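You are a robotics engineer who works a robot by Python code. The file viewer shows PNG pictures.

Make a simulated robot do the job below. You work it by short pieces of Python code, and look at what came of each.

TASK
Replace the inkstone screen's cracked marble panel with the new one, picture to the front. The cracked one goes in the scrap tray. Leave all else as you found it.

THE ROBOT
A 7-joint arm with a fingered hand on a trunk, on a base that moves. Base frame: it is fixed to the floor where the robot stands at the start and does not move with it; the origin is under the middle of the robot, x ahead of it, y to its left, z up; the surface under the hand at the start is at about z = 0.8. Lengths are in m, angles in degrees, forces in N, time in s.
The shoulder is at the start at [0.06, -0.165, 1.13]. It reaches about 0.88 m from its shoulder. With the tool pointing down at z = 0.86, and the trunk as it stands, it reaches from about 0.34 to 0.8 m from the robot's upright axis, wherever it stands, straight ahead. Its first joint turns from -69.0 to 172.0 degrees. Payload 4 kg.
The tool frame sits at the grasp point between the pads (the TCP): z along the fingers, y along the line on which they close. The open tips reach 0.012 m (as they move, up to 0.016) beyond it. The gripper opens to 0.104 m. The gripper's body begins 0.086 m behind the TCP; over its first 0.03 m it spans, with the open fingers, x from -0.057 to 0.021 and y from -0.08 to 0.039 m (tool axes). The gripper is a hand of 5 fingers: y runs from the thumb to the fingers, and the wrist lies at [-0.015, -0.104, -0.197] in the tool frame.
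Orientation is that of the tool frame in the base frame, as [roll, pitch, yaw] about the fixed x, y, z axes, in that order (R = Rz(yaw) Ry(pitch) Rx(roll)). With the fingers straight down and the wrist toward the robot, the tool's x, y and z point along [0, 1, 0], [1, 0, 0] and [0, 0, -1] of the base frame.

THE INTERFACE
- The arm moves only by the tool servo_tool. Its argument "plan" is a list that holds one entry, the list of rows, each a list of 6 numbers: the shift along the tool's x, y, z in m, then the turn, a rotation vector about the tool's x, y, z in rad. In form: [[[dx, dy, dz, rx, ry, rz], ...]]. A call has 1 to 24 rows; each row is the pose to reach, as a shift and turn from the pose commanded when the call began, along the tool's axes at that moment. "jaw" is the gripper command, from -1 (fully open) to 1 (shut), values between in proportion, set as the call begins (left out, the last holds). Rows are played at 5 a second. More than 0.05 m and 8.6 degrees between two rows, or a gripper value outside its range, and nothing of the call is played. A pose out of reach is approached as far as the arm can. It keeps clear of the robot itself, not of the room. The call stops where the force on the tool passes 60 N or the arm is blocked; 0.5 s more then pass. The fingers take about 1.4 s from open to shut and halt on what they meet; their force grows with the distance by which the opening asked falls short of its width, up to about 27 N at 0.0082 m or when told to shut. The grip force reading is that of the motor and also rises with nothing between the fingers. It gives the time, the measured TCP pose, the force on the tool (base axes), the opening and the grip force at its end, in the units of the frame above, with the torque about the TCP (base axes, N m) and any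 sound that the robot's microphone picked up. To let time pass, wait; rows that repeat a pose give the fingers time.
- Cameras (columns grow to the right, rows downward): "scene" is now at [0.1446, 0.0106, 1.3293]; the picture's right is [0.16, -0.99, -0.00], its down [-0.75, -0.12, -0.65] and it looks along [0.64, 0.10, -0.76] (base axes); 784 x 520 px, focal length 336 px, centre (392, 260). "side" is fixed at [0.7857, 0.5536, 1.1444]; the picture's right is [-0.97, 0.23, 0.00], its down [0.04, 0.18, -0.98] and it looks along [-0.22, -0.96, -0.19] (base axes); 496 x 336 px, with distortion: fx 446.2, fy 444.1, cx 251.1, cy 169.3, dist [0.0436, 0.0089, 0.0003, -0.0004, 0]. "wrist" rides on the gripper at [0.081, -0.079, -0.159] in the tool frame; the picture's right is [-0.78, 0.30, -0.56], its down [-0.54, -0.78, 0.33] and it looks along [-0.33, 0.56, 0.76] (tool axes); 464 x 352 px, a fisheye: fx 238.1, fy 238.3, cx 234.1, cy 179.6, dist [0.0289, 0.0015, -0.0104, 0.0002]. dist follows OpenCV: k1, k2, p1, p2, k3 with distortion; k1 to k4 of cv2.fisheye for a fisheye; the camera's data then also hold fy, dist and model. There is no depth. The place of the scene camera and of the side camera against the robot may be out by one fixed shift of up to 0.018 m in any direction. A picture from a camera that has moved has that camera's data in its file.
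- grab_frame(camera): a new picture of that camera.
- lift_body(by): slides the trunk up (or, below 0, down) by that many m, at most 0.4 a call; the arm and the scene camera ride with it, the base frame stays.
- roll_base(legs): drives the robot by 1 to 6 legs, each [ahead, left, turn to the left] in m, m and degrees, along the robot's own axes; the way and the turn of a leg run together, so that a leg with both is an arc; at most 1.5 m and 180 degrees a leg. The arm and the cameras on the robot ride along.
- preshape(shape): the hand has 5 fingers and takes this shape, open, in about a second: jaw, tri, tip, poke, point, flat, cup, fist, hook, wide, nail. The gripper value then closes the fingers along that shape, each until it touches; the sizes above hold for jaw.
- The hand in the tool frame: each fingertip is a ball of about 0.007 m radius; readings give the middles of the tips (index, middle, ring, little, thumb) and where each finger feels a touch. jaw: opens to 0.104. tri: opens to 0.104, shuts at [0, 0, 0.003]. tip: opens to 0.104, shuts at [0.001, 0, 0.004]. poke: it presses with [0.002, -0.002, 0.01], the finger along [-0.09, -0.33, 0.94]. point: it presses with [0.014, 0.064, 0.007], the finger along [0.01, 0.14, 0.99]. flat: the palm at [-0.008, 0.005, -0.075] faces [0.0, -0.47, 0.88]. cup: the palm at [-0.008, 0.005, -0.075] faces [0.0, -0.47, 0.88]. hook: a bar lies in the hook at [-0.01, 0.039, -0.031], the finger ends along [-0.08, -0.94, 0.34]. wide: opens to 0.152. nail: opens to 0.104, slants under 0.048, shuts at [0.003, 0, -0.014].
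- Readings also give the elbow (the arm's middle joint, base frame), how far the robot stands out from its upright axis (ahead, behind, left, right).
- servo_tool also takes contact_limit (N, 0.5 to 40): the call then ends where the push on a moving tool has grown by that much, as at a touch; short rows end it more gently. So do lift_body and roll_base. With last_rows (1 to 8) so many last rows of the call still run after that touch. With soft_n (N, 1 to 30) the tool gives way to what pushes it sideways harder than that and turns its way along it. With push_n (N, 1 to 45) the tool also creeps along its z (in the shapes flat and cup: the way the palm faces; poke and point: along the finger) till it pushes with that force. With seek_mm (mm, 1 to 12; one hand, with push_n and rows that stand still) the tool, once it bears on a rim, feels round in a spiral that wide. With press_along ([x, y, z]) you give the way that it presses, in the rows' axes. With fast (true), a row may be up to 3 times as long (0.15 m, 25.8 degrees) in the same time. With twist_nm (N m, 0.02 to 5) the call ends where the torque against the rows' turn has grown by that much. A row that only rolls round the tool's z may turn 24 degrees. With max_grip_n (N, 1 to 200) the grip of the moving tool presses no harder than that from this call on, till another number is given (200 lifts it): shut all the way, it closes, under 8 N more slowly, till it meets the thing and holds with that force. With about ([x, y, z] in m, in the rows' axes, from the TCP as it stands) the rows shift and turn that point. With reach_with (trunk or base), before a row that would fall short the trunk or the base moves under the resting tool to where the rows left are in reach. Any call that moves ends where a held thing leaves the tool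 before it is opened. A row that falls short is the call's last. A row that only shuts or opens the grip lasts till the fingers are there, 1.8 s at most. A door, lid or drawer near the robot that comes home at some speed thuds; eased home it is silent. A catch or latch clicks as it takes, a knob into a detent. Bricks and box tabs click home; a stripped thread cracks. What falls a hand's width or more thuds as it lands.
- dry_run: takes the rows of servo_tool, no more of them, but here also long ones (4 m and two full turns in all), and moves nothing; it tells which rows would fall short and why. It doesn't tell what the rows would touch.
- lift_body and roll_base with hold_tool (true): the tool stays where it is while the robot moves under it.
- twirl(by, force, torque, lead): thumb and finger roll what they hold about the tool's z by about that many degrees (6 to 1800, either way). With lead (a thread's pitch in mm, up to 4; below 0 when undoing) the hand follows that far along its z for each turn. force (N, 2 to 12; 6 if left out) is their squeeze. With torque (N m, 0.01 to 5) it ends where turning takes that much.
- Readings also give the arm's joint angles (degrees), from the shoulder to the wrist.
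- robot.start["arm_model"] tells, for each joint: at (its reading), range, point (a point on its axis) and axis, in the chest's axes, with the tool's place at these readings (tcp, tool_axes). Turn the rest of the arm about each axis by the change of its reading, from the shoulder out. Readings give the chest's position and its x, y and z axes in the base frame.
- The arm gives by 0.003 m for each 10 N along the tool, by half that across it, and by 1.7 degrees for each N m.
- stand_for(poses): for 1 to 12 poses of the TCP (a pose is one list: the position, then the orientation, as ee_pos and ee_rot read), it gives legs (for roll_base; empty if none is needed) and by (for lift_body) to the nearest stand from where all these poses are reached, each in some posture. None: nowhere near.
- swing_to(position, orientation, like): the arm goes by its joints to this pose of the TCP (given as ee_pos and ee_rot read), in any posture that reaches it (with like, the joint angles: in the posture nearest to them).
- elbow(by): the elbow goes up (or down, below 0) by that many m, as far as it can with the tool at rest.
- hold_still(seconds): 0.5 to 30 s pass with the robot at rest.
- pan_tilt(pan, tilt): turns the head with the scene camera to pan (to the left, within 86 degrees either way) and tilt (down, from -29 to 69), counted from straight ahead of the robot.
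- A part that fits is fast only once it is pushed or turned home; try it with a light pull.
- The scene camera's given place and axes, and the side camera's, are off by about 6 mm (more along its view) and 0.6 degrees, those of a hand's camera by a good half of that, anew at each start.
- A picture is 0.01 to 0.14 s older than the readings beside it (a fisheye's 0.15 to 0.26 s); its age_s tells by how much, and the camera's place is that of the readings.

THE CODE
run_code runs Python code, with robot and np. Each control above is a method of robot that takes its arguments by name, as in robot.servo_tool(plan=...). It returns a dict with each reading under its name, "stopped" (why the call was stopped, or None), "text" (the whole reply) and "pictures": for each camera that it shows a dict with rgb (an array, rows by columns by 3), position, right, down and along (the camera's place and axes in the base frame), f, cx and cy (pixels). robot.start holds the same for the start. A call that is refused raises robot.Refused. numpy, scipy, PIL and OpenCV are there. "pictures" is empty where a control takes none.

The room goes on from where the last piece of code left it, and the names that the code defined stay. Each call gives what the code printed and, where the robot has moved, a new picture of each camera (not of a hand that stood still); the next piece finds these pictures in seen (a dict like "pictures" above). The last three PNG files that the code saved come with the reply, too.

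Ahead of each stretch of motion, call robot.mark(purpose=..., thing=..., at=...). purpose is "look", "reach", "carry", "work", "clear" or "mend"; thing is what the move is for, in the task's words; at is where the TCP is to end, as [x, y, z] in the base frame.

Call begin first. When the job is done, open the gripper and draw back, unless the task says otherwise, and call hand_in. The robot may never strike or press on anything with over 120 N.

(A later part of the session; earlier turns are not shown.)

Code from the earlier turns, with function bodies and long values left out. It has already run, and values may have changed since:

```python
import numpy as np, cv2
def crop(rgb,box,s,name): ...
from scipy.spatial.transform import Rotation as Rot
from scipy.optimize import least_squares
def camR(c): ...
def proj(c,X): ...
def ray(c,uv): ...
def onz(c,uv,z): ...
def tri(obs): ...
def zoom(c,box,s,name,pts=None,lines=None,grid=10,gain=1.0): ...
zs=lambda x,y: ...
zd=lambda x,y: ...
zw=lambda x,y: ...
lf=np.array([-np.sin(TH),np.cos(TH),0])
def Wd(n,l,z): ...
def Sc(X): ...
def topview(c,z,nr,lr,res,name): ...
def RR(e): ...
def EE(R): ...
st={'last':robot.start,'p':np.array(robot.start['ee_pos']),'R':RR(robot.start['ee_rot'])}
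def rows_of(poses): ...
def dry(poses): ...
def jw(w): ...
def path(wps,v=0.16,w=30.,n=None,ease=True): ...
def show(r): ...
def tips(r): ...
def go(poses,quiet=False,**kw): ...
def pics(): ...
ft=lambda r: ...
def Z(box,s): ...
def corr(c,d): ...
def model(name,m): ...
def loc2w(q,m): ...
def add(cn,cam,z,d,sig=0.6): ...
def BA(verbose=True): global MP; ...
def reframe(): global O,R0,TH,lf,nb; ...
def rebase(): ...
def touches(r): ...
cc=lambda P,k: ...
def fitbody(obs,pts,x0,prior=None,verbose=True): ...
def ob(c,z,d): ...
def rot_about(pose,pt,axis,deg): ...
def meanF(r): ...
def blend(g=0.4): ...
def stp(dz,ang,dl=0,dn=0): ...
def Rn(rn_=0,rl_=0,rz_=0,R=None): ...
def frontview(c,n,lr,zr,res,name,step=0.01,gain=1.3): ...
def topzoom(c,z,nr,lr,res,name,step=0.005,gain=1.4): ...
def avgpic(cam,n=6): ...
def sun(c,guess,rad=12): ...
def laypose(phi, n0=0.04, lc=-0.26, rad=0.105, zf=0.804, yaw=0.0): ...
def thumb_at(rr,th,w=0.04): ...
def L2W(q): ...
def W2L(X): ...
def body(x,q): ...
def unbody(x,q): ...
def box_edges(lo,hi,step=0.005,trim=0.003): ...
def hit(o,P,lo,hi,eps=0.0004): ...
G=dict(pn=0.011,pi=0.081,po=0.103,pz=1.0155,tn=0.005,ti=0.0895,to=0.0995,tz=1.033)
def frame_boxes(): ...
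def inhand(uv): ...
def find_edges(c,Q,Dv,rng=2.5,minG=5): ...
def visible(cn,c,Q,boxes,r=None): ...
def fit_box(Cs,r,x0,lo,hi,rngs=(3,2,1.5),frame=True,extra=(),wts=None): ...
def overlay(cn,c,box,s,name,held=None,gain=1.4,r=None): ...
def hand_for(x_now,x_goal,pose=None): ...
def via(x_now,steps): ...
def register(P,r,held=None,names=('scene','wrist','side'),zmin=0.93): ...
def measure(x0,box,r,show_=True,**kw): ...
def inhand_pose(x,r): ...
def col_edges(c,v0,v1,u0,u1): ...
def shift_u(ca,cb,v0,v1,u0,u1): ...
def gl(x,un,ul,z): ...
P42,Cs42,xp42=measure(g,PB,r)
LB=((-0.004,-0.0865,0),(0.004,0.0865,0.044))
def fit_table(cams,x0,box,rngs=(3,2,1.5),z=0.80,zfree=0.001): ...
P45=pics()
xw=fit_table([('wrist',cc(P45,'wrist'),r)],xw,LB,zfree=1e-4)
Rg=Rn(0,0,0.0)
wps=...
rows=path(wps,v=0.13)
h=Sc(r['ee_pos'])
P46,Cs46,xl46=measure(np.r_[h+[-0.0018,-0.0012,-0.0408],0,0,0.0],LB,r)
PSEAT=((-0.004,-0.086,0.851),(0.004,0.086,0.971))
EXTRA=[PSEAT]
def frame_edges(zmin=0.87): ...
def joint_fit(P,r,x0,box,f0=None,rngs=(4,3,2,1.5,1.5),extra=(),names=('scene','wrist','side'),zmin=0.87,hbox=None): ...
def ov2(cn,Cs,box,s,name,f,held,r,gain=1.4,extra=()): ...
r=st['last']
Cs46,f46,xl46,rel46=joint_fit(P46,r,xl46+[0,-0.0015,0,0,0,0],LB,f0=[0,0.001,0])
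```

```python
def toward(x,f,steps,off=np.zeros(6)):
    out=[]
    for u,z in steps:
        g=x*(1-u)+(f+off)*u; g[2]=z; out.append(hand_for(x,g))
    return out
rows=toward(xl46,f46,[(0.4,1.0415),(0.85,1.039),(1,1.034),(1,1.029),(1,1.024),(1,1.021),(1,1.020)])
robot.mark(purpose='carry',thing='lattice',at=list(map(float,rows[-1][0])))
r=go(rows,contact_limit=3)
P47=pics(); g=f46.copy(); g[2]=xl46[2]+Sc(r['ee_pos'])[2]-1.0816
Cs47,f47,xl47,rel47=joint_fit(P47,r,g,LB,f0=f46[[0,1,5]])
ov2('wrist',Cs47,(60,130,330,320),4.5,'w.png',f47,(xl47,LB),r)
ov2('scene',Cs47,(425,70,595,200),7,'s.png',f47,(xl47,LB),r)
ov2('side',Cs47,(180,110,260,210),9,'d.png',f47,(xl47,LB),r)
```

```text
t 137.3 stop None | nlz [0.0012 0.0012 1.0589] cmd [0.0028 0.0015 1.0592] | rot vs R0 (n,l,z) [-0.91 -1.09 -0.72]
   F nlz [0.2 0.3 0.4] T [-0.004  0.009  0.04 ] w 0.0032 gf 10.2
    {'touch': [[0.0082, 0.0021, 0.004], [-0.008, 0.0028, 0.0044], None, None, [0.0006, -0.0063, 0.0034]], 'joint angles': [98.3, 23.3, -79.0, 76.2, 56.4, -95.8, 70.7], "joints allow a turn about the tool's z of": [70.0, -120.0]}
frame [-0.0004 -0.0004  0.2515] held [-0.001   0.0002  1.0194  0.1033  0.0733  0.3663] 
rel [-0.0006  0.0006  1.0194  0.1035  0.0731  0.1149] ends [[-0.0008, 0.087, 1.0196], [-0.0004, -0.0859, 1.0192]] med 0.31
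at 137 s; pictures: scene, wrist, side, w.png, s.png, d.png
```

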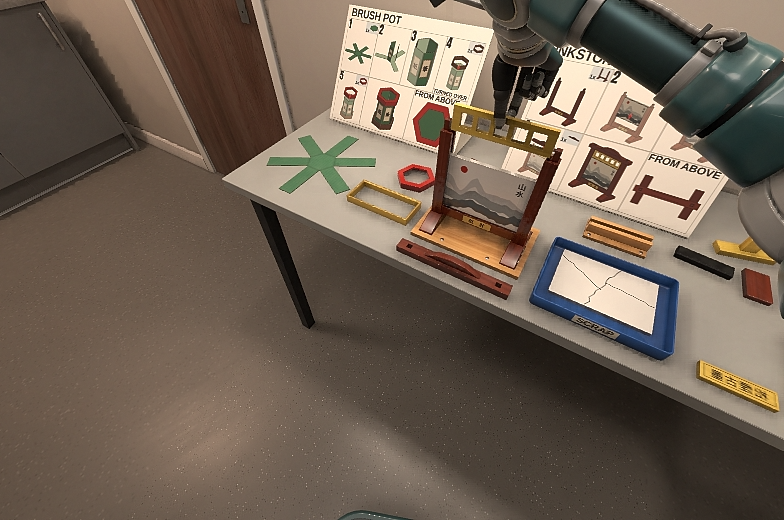

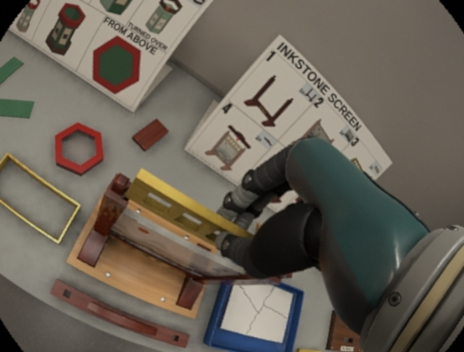

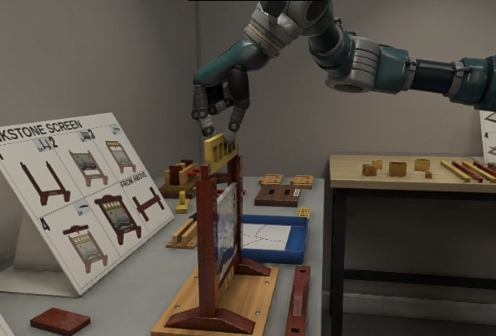

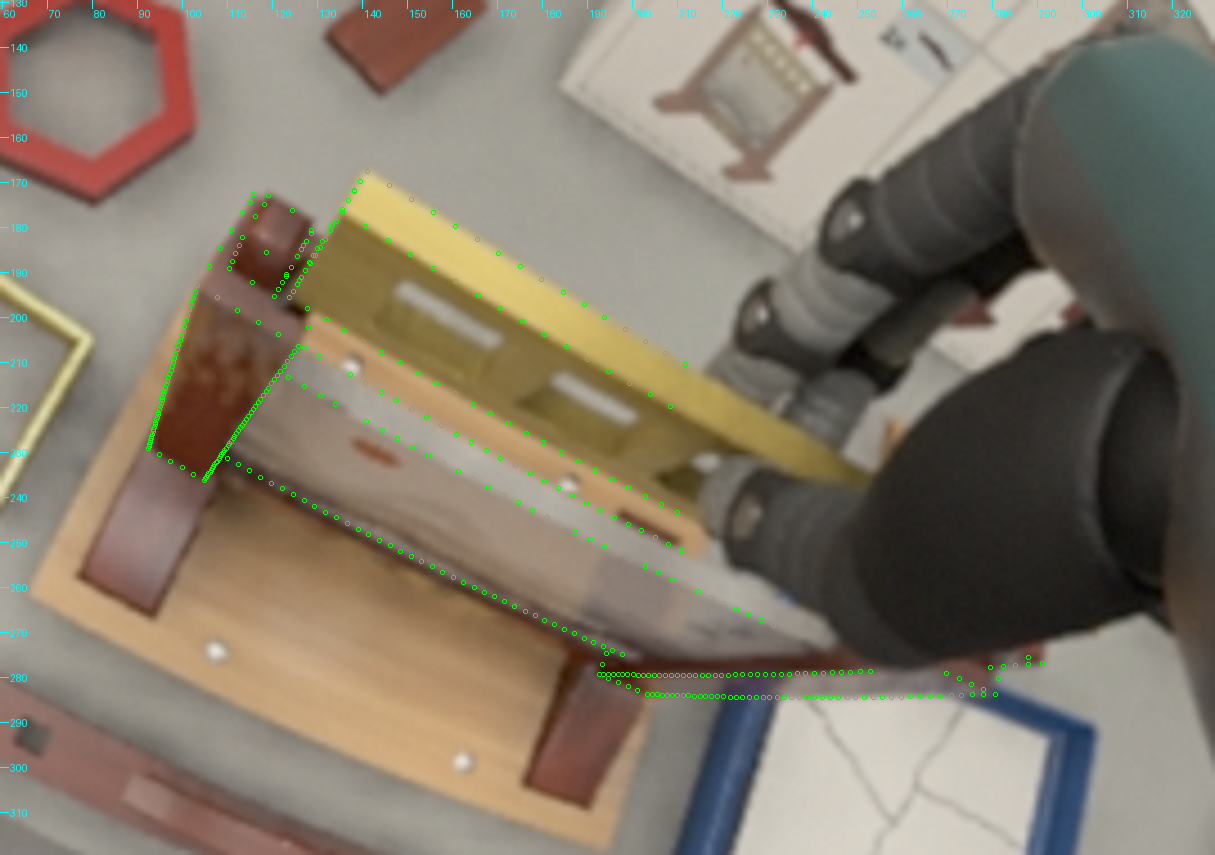

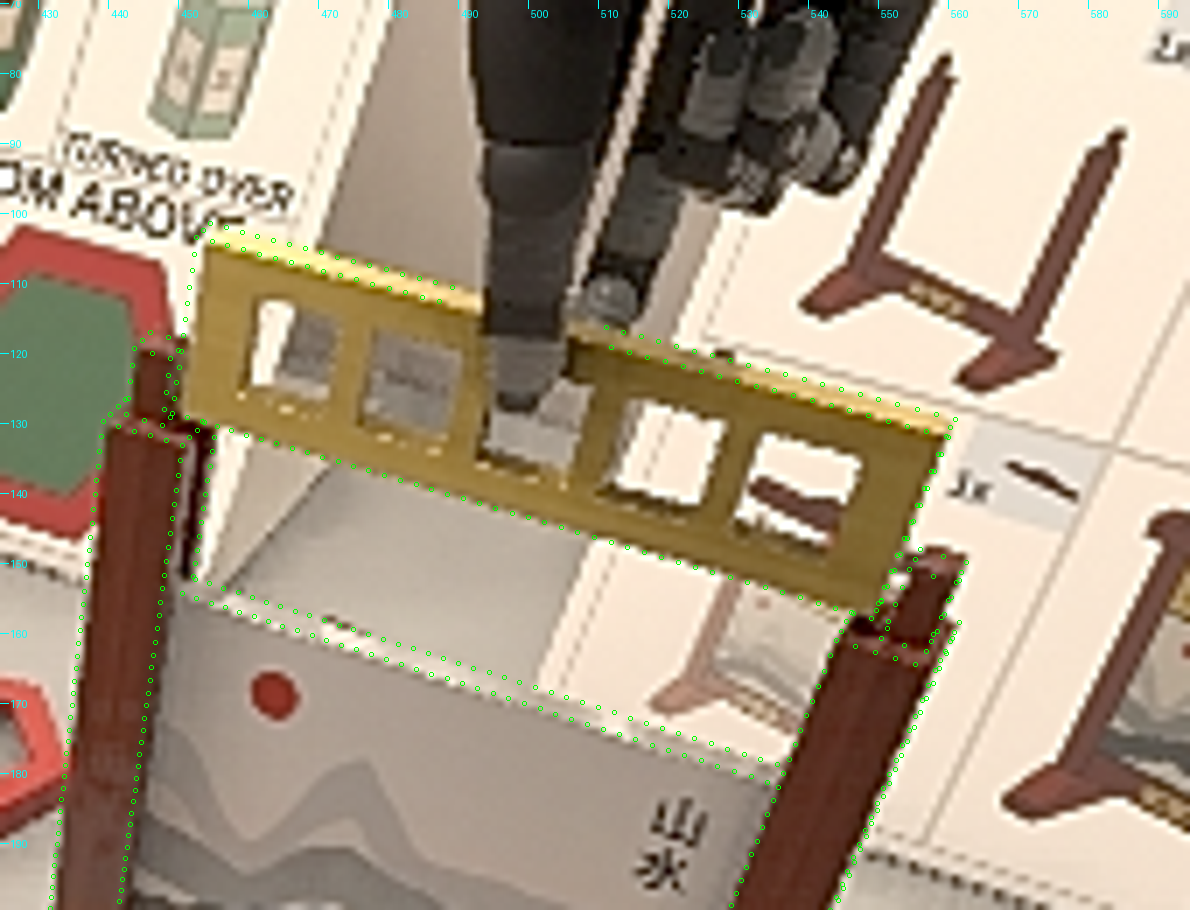

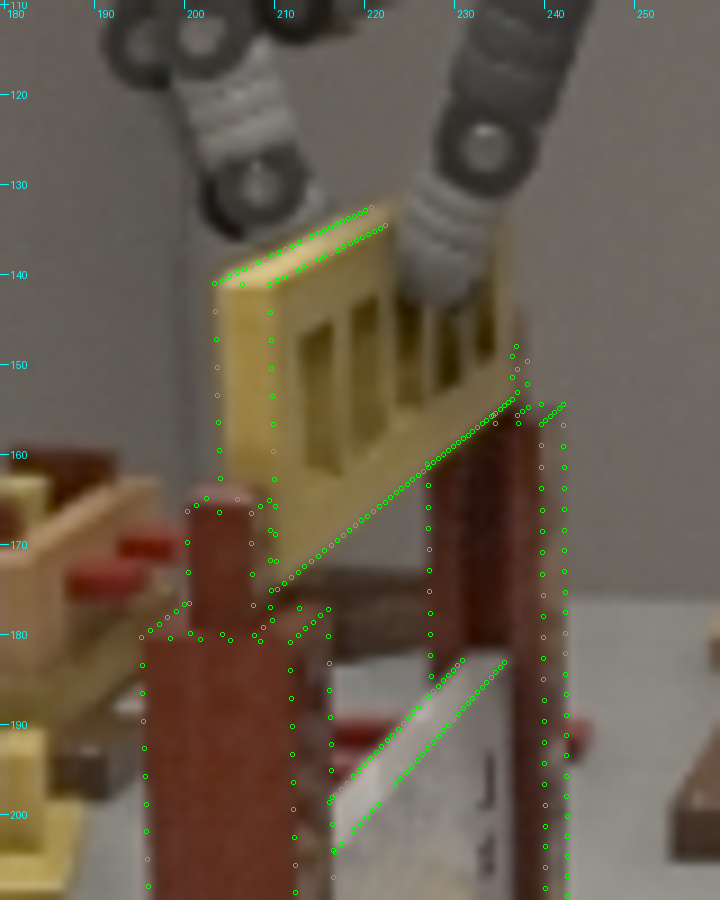

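```python
zs=[1.018,1.0165,1.015,1.013,1.011,1.008,1.004,0.999,0.994,0.989,0.984,0.980,0.977,0.9745,0.9728,0.9713,0.970,0.9688]
rows=toward(xl47,f47,[(min(1,0.5*(i+1)),z) for i,z in enumerate(zs)])
robot.mark(purpose='carry',thing='lattice',at=list(map(float,rows[-1][0])))
r=go(rows,contact_limit=3.5)
P48=pics(); g=f47.copy(); g[2]=xl47[2]+Sc(r['ee_pos'])[2]-1.0589
Cs48,f48,xl48,rel48=joint_fit(P48,r,g,LB,f0=f47[[0,1,5]])
ov2('wrist',Cs48,(60,110,330,320),4.5,'w.png',f48,(xl48,LB),r)
zoom(Cs48['scene'],(425,90,595,220),7,'s.png')
ov2('side',Cs48,(180,130,260,230),9,'d.png',f48,(xl48,LB),r)
```

```text
t 139.6 stop stopped in row 9: the force on the tool changed by as much as was asked; the commanded pose now lies on the row's line, as far along as the tool got | nlz [ 0.0022 -0.      1.0426] cmd [ 0.0022 -0.      1.0426] | rot vs R0 (n,l,z) [-0.81 -0.89 -1.32]
   F nlz [ 0.34 -1.05  0.9 ] T [0.014 0.017 0.   ] w 0.003 gf 10.1
    {'touch': [[0.0082, 0.0002, 0.0041], [-0.0093, 0.0017, 0.0043], None, None, [0.0001, -0.0066, 0.0028]], 'joint angles': [96.7, 23.6, -79.2, 76.8, 55.4, -95.2, 71.7], "joints allow a turn about the tool's z of": [70.0, -120.0], 'stopped in row 9': "the force on the tool changed by as much as was asked; the commanded pose now lies on the row's line, as far along as the tool got"}
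frame [-0.0006  0.0017  0.3899] held [-0.0001  0.0026  1.0044  4.8009 -0.8134  0.145 ] 
rel [ 0.0005  0.0009  1.0044  4.7981 -0.8297 -0.2447] ends [[0.0008, 0.0871, 1.0116], [0.0002, -0.0853, 0.9971]] med 0.3
at 140 s; pictures: scene, wrist, side, w.png, s.png, d.png
```

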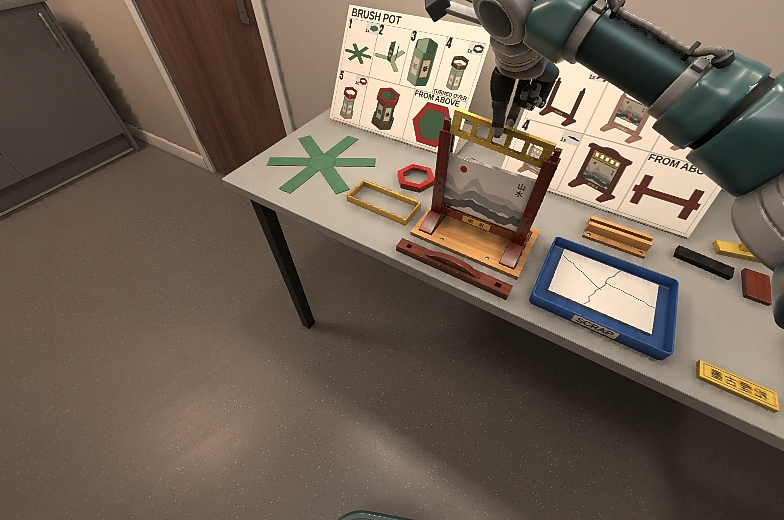

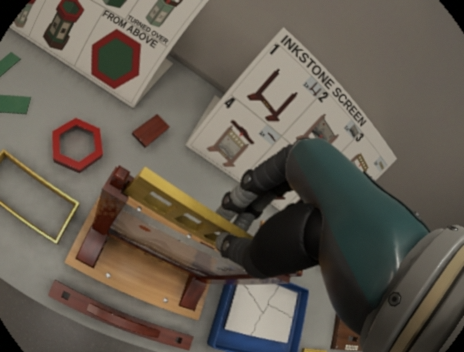

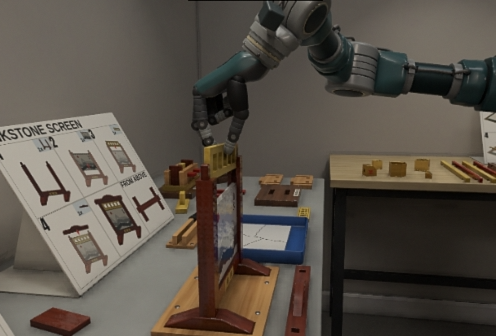

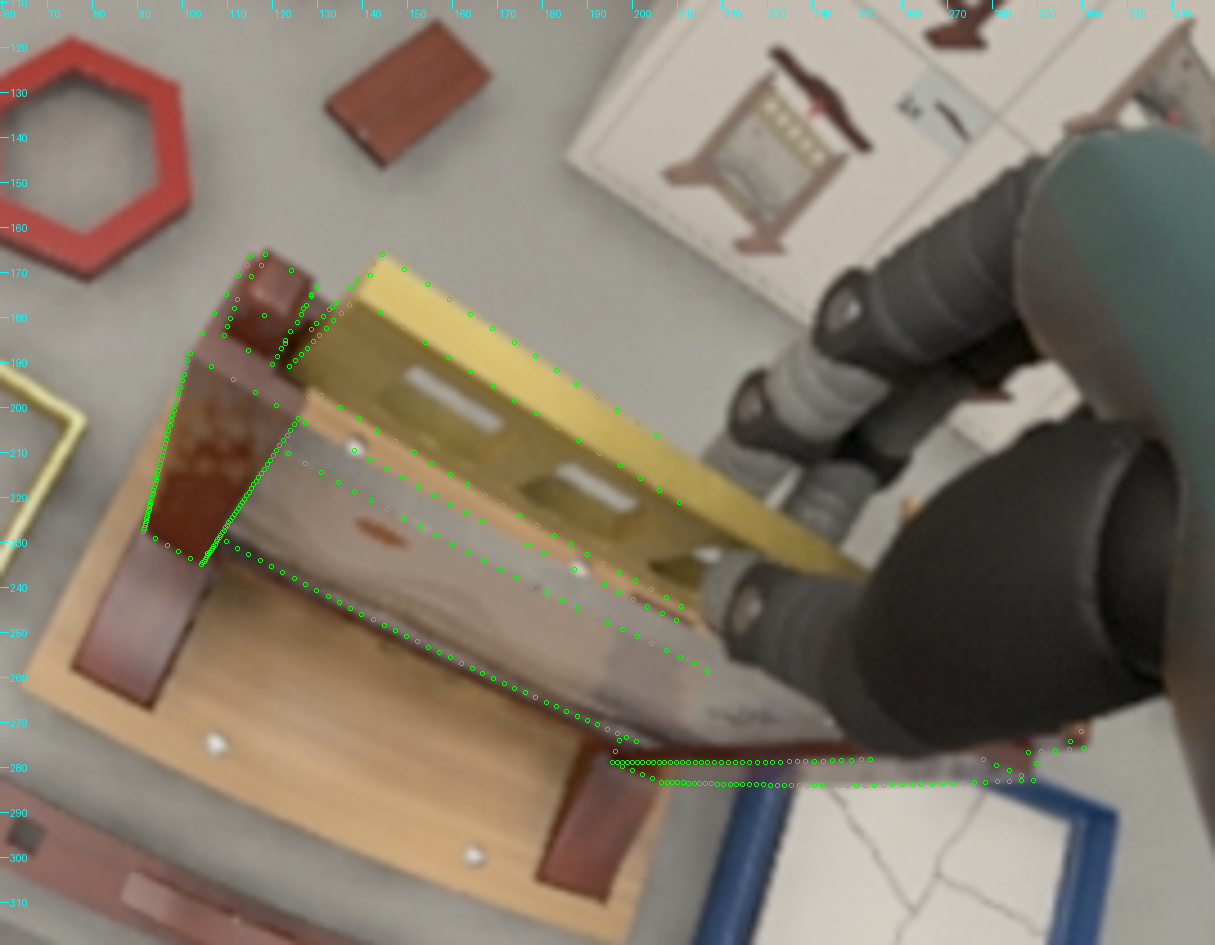

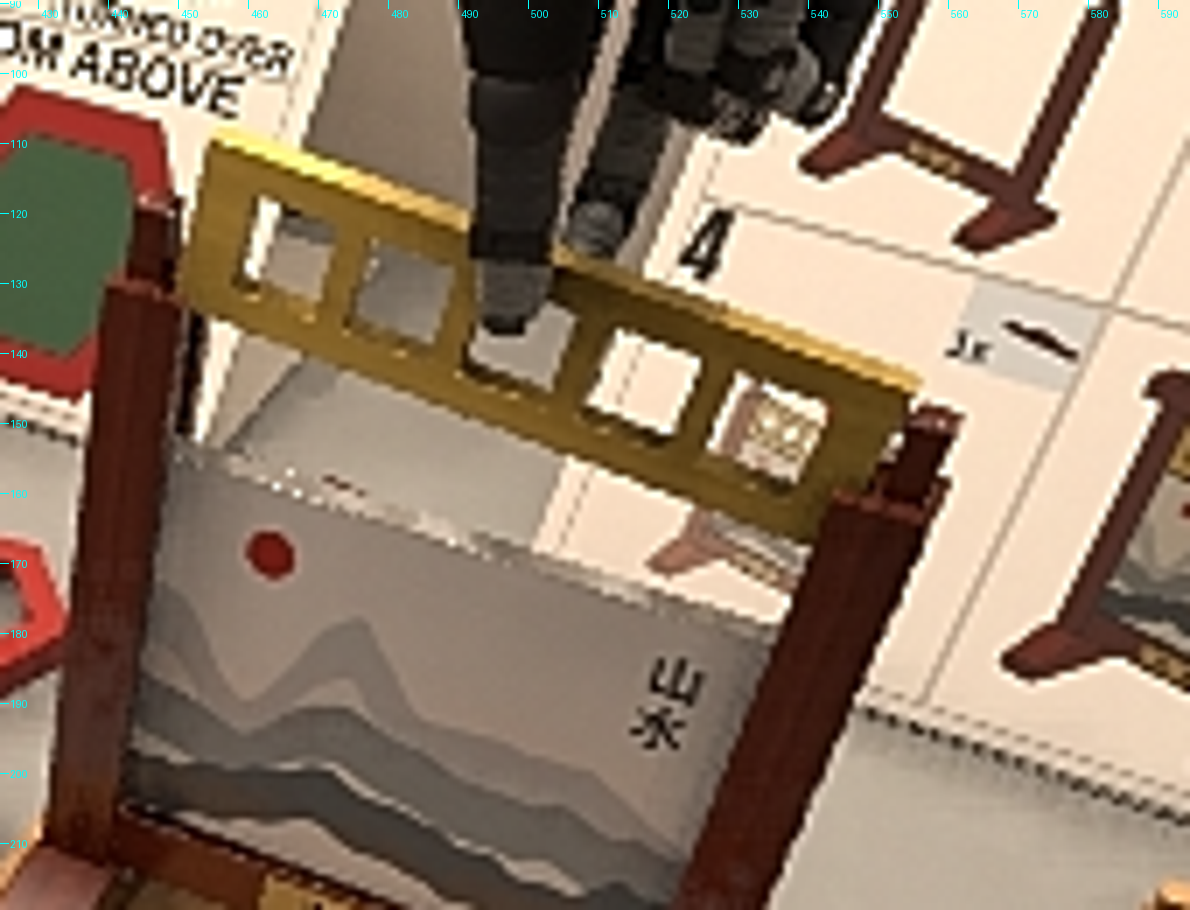

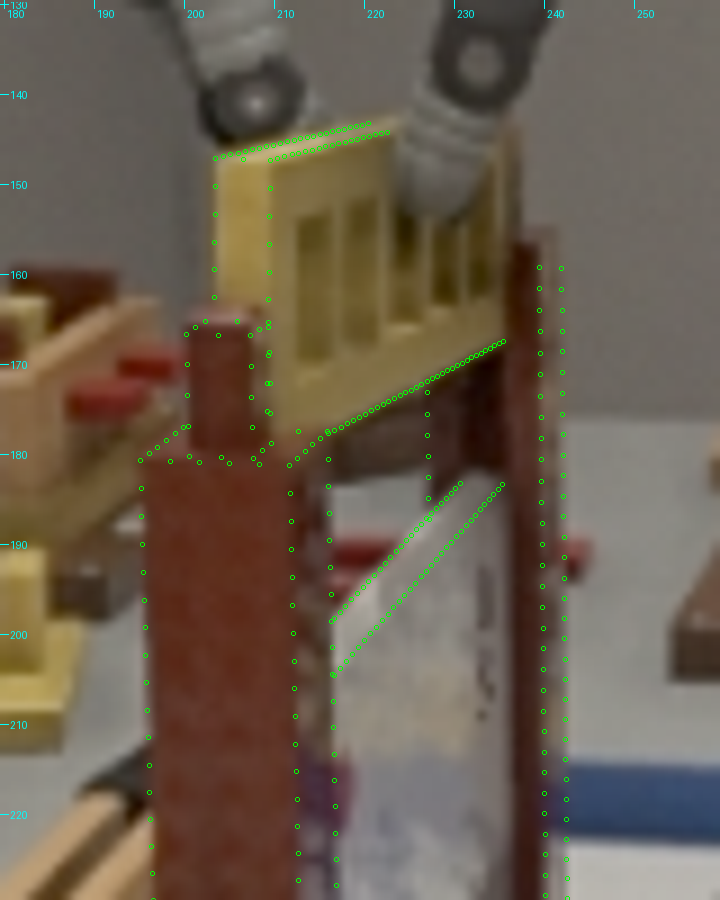

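```python
c=Cs42['wrist']
zoom(c,(125,70,200,150),14,'a.png',gain=2.2)
print(proj(c,L2W(np.array([[ -0.0107,0.081,1.0155],[0.0107,0.081,1.0155],[-0.0046,0.0895,1.0155],[0.0046,0.0895,1.0155]]))))
P,rr=P48,st['last']
im=avgpic('wrist',6)
c=dict(Cs48['wrist']); c['rgb']=im['rgb'] if isinstance(im,dict) else im
zoom(c,(100,160,160,215),18,'b.png',gain=2.0)
```

```text
[[167.1333 142.6318]
 [185.9891 117.8649]
 [159.8483 124.6994]
 [168.6217 114.4585]]
at 140 s; pictures: a.png, b.png
```

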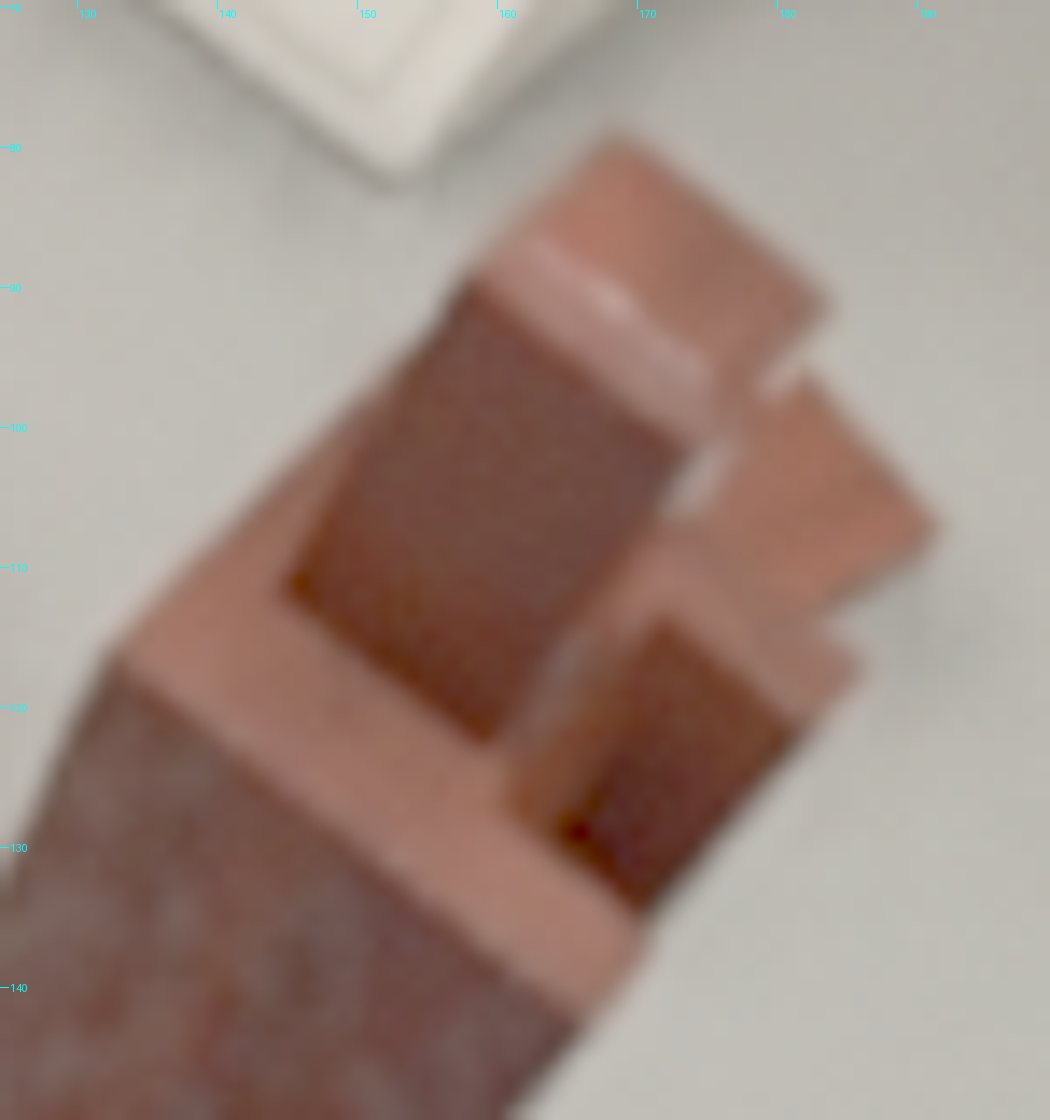

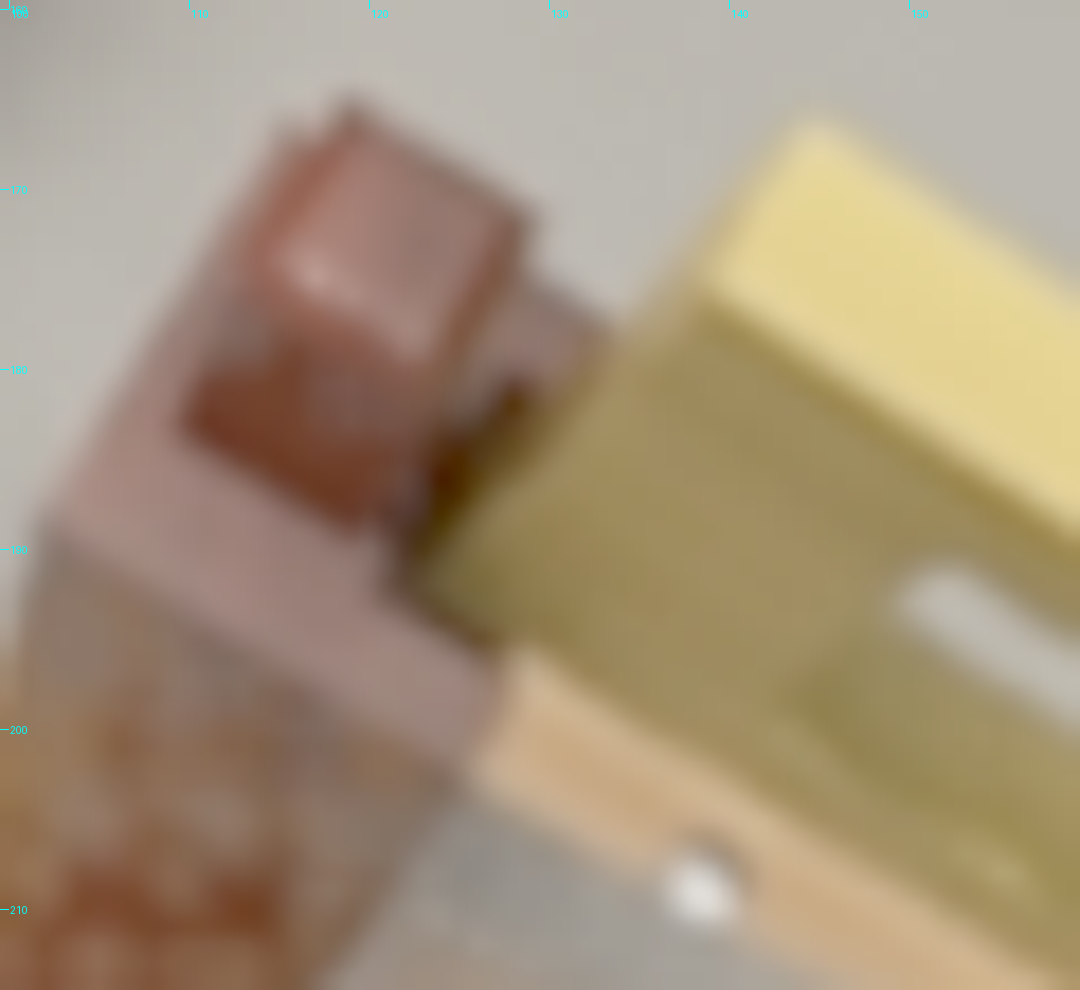

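```python
def relgoal(f,n,l,z,rn=0,rl=0,rz=0):
    return np.r_[body(f,(n,l,z))[0],(Rot.from_rotvec(f[3:],degrees=True)*Rot.from_rotvec([rn,rl,rz],degrees=True)).as_rotvec(degrees=True)]
steps=[(0.0004,0.0006,1.0057,4.0,-0.6,-0.2),(0.0002,0.0002,1.0072,3.0,-0.4,-0.1),(0,-0.0002,1.0086,2.0,-0.2,0),(0,-0.0004,1.0090,1.3,0,0),(0,-0.0004,1.0085,0.7,0,0),(0,-0.0004,1.0075,0.2,0,0),(0,-0.0004,1.006,0,0,0),(0,-0.0004,1.004,0,0,0),(0,-0.0004,1.002,0,0,0)]
rows=[hand_for(xl48,relgoal(f48,*s)) for s in steps]
print(np.array([Sc(p) for p,_ in rows]).round(4))
robot.mark(purpose='mend',thing='lattice',at=list(map(float,rows[-1][0])))
r=go(rows,contact_limit=3)
P49=pics(); g=f48.copy(); g[2]=xl48[2]+Sc(r['ee_pos'])[2]-1.0426
Cs49,f49,xl49,rel49=joint_fit(P49,r,g,LB,f0=f48[[0,1,5]])
ov2('wrist',Cs49,(60,110,330,320),4.5,'w.png',f49,(xl49,LB),r)
ov2('scene',Cs49,(425,90,595,220),7,'s.png',f49,(xl49,LB),r)
ov2('side',Cs49,(180,130,260,230),9,'d.png',f49,(xl49,LB),r)
```

```text
[[0.0022 0.0002 1.044 ]
 [0.0021 0.0005 1.0455]
 [0.0021 0.0008 1.0469]
 [0.0022 0.001  1.0473]
 [0.0022 0.0014 1.0468]
 [0.0022 0.0018 1.0458]
 [0.0022 0.0019 1.0443]
 [0.0022 0.0019 1.0423]
 [0.0022 0.0019 1.0403]]
t 142.1 stop stopped in row 9: the force on the tool changed by as much as was asked; the commanded pose now lies on the row's line, as far along as the tool got | nlz [0.0026 0.002  1.0449] cmd [0.0026 0.002  1.0449] | rot vs R0 (n,l,z) [-5.6  -0.35 -0.91]
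   F nlz [-0.44 -3.02  1.8 ] T [ 0.011 -0.05   0.01 ] w 0.0013 gf 10.0
    {'touch': [[0.0096, 0.0009, 0.005], [-0.0081, 0.0018, 0.0039], None, None, [-0.0004, -0.0063, 0.0024]], 'joint angles': [97.8, 20.5, -80.5, 72.9, 55.4, -97.8, 68.4], "joints allow a turn about the tool's z of": [60.0, -110.0], 'stopped in row 9': "the force on the tool changed by as much as was asked; the commanded pose now lies on the row's line, as far along as the tool got"}
frame [-0.0004  0.0012  0.4593] held [ 0.0001  0.0018  1.0049  4.168  -0.808   0.2748] 
rel [ 0.0005  0.0006  1.0049  4.1647 -0.8247 -0.1843] ends [[0.0008, 0.0869, 1.0112], [0.0003, -0.0857, 0.9986]] med 0.29
at 142 s; pictures: scene, wrist, side, w.png, s.png, d.png
```

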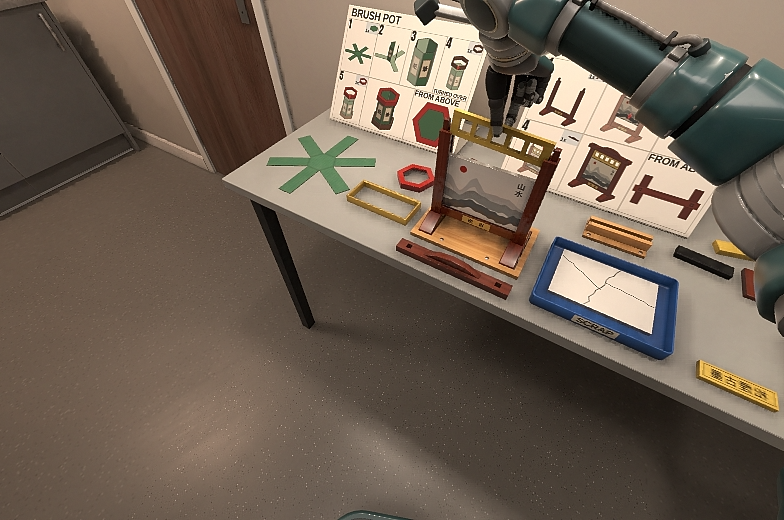

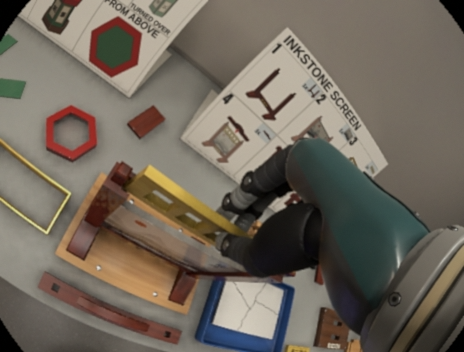

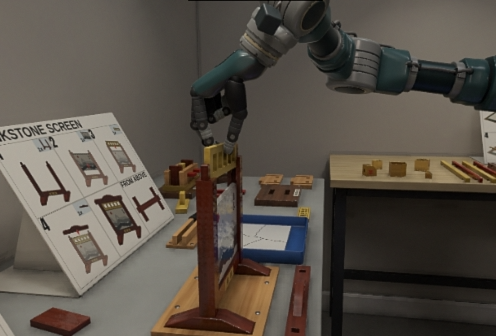

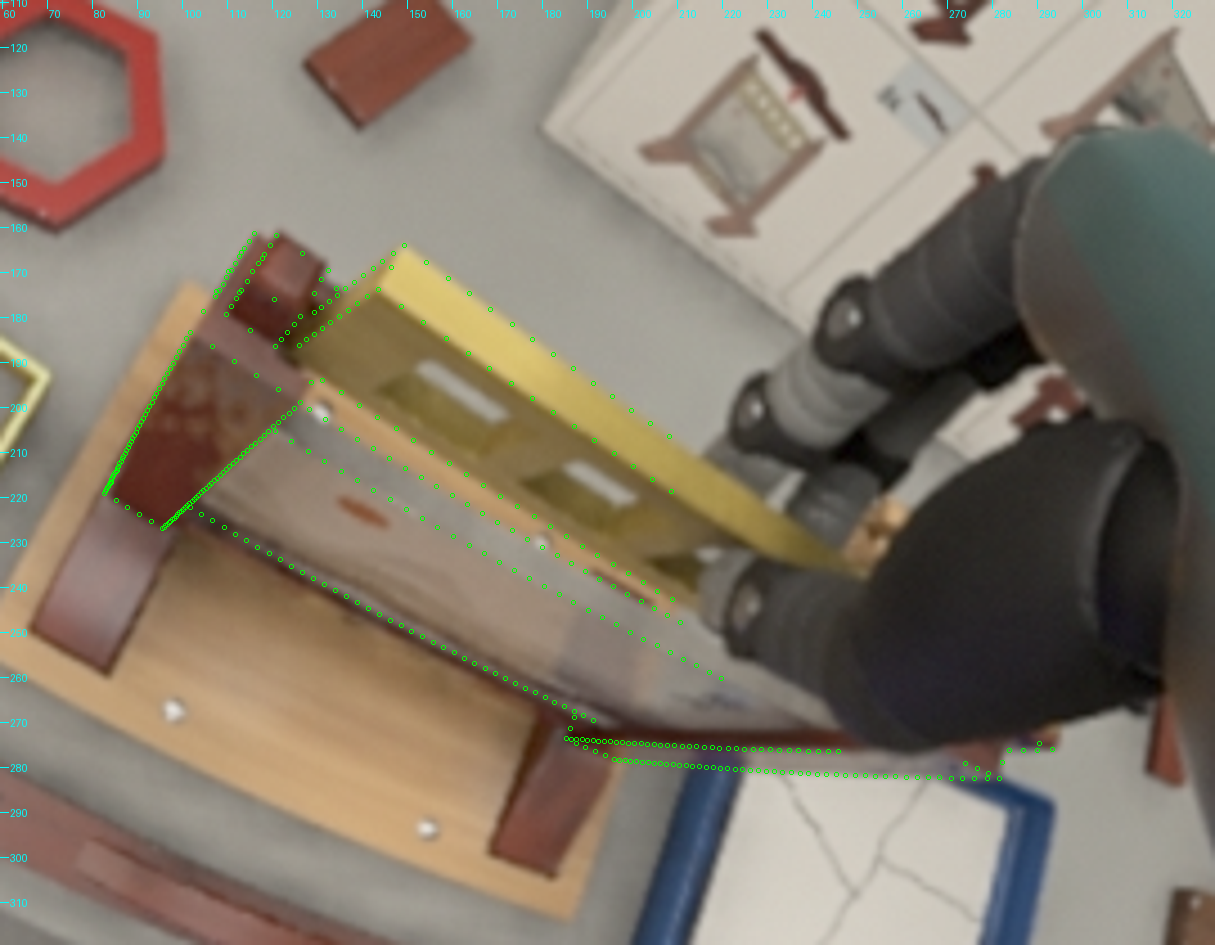

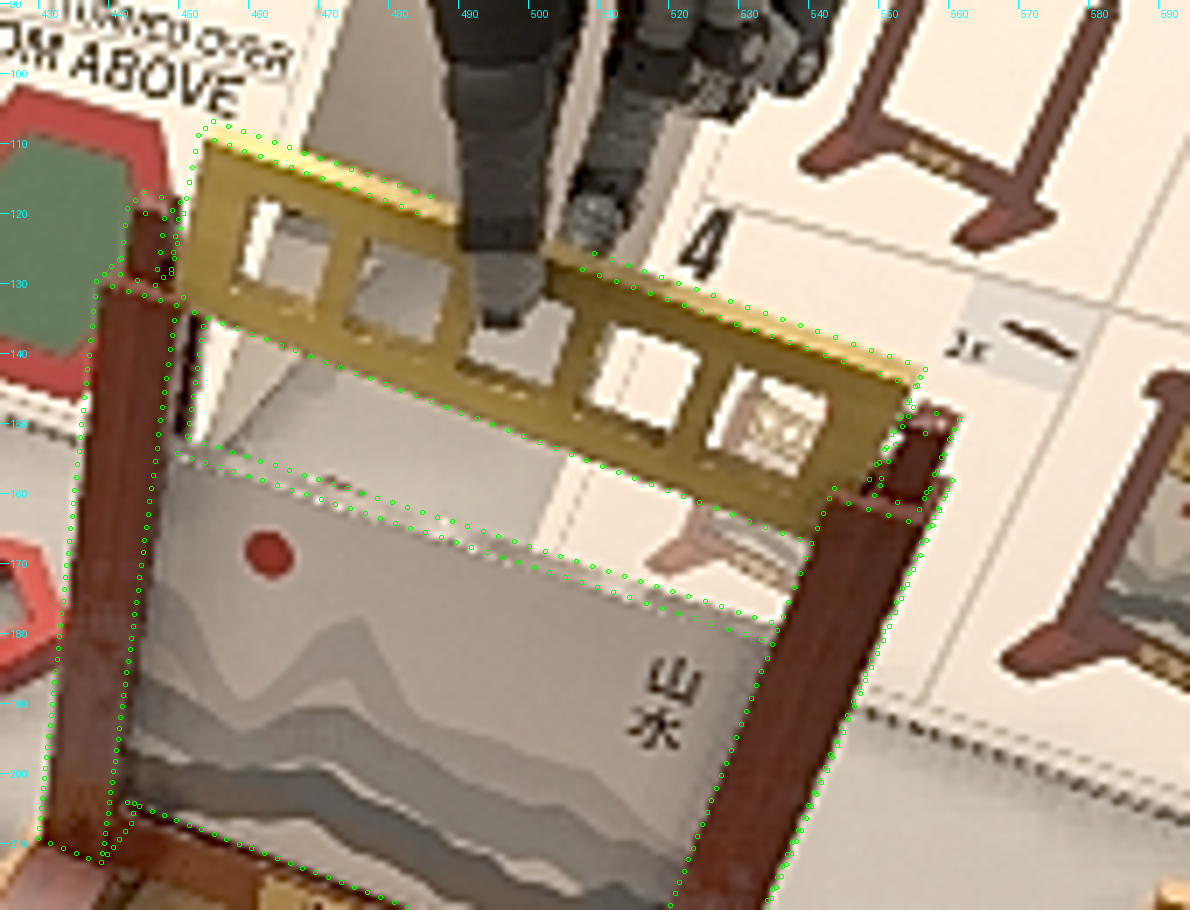

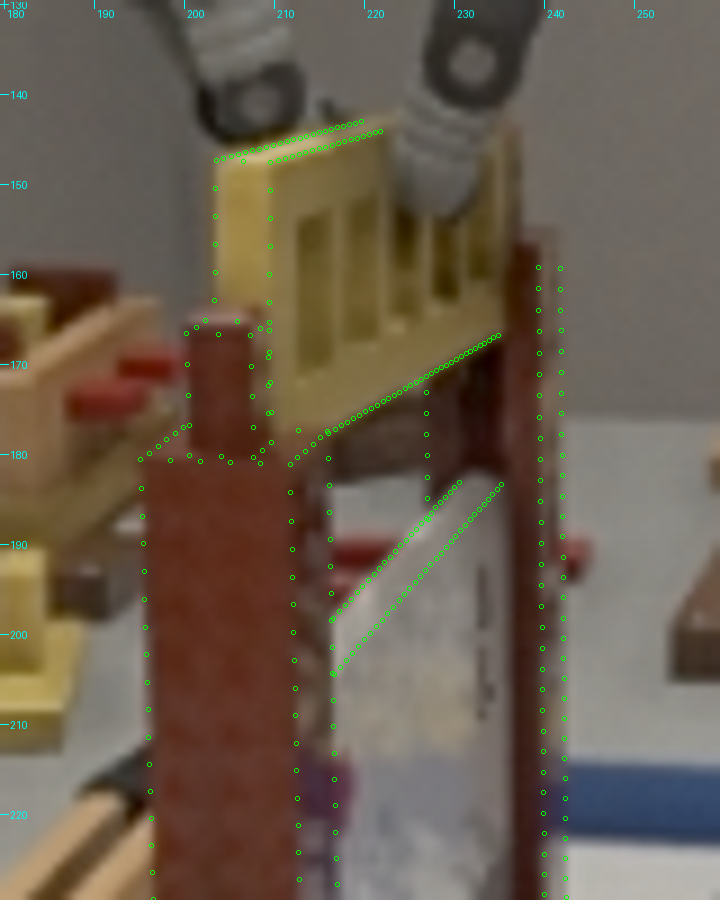

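```python
steps=[((0.0004,0.0006,1.0058,4.16,-0.8,-0.2),0.6),((0.0002,0.0005,1.0070,4.0,-0.6,-0.1),1),((0,0.0003,1.0085,3.0,-0.4,0),1),((0,0.0001,1.0098,2.0,-0.2,0),1),((0,0,1.0105,1.0,0,0),1),((0,0,1.0105,0.2,0,0),1),((0,0,1.0105,0,0,0),1),((0,0,1.0105,0,0,0),1),((0,0,1.0105,0,0,0),1)]
rows=[]
for s,u in steps[:7]:
    p,R=hand_for(xl49,relgoal(f49,*s)); rows.append((p-lf*0.0030*u,R))
print(np.array([Sc(p) for p,_ in rows]).round(4))
robot.mark(purpose='mend',thing='lattice',at=list(map(float,rows[-1][0])))
r=go(rows,contact_limit=6)
P50=pics(); g=f49.copy(); g[2]=xl49[2]+Sc(r['ee_pos'])[2]-1.0449; g[3]=0.5
Cs50,f50,xl50,rel50=joint_fit(P50,r,g,LB,f0=f49[[0,1,5]])
ov2('wrist',Cs50,(60,110,330,320),4.5,'w.png',f50,(xl50,LB),r)
ov2('scene',Cs50,(425,90,595,220),7,'s.png',f50,(xl50,LB),r)
ov2('side',Cs50,(180,130,260,230),9,'d.png',f50,(xl50,LB),r)
print(tips(r))
```

```text
[[ 0.0025  0.0002  1.0458]
 [ 0.0024 -0.001   1.047 ]
 [ 0.0024 -0.0005  1.0485]
 [ 0.0025  0.      1.0498]
 [ 0.0026  0.0006  1.0504]
 [ 0.0026  0.0012  1.0504]
 [ 0.0026  0.0013  1.0504]]
t 144.5 stop None | nlz [0.0031 0.0026 1.0519] cmd [0.0026 0.0013 1.0504] | rot vs R0 (n,l,z) [-10.1    0.45  -0.66]
   F nlz [ 0.02  2.73 -0.7 ] T [-0.001  0.054  0.05 ] w 0.0016 gf 9.6
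    {'touch': [[0.0078, 0.0014, 0.0039], [-0.0079, 0.002, 0.0037], None, None, [0.001, -0.0063, 0.003]], 'joint angles': [99.1, 17.9, -81.7, 69.0, 55.5, -99.9, 64.5], "joints allow a turn about the tool's z of": [60.0, -110.0]}
frame [-0.0004  0.0014  0.4683] held [-0.0011 -0.001   1.0113 -2.6158  0.6869 -0.571 ] 
rel [-0.0007 -0.0023  1.0113 -2.613   0.6976 -1.0393] ends [[0.0009, 0.0841, 1.0073], [-0.0022, -0.0887, 1.0152]] med 0.34
[[ 0.0091  0.0102  1.0464]
 [ 0.0102 -0.0056  1.0493]
 [-0.0004 -0.0103  1.121 ]
 [-0.0019 -0.0219  1.1276]
 [-0.0091  0.0029  1.0487]]
at 145 s; pictures: scene, wrist, side, w.png, s.png, d.png
```

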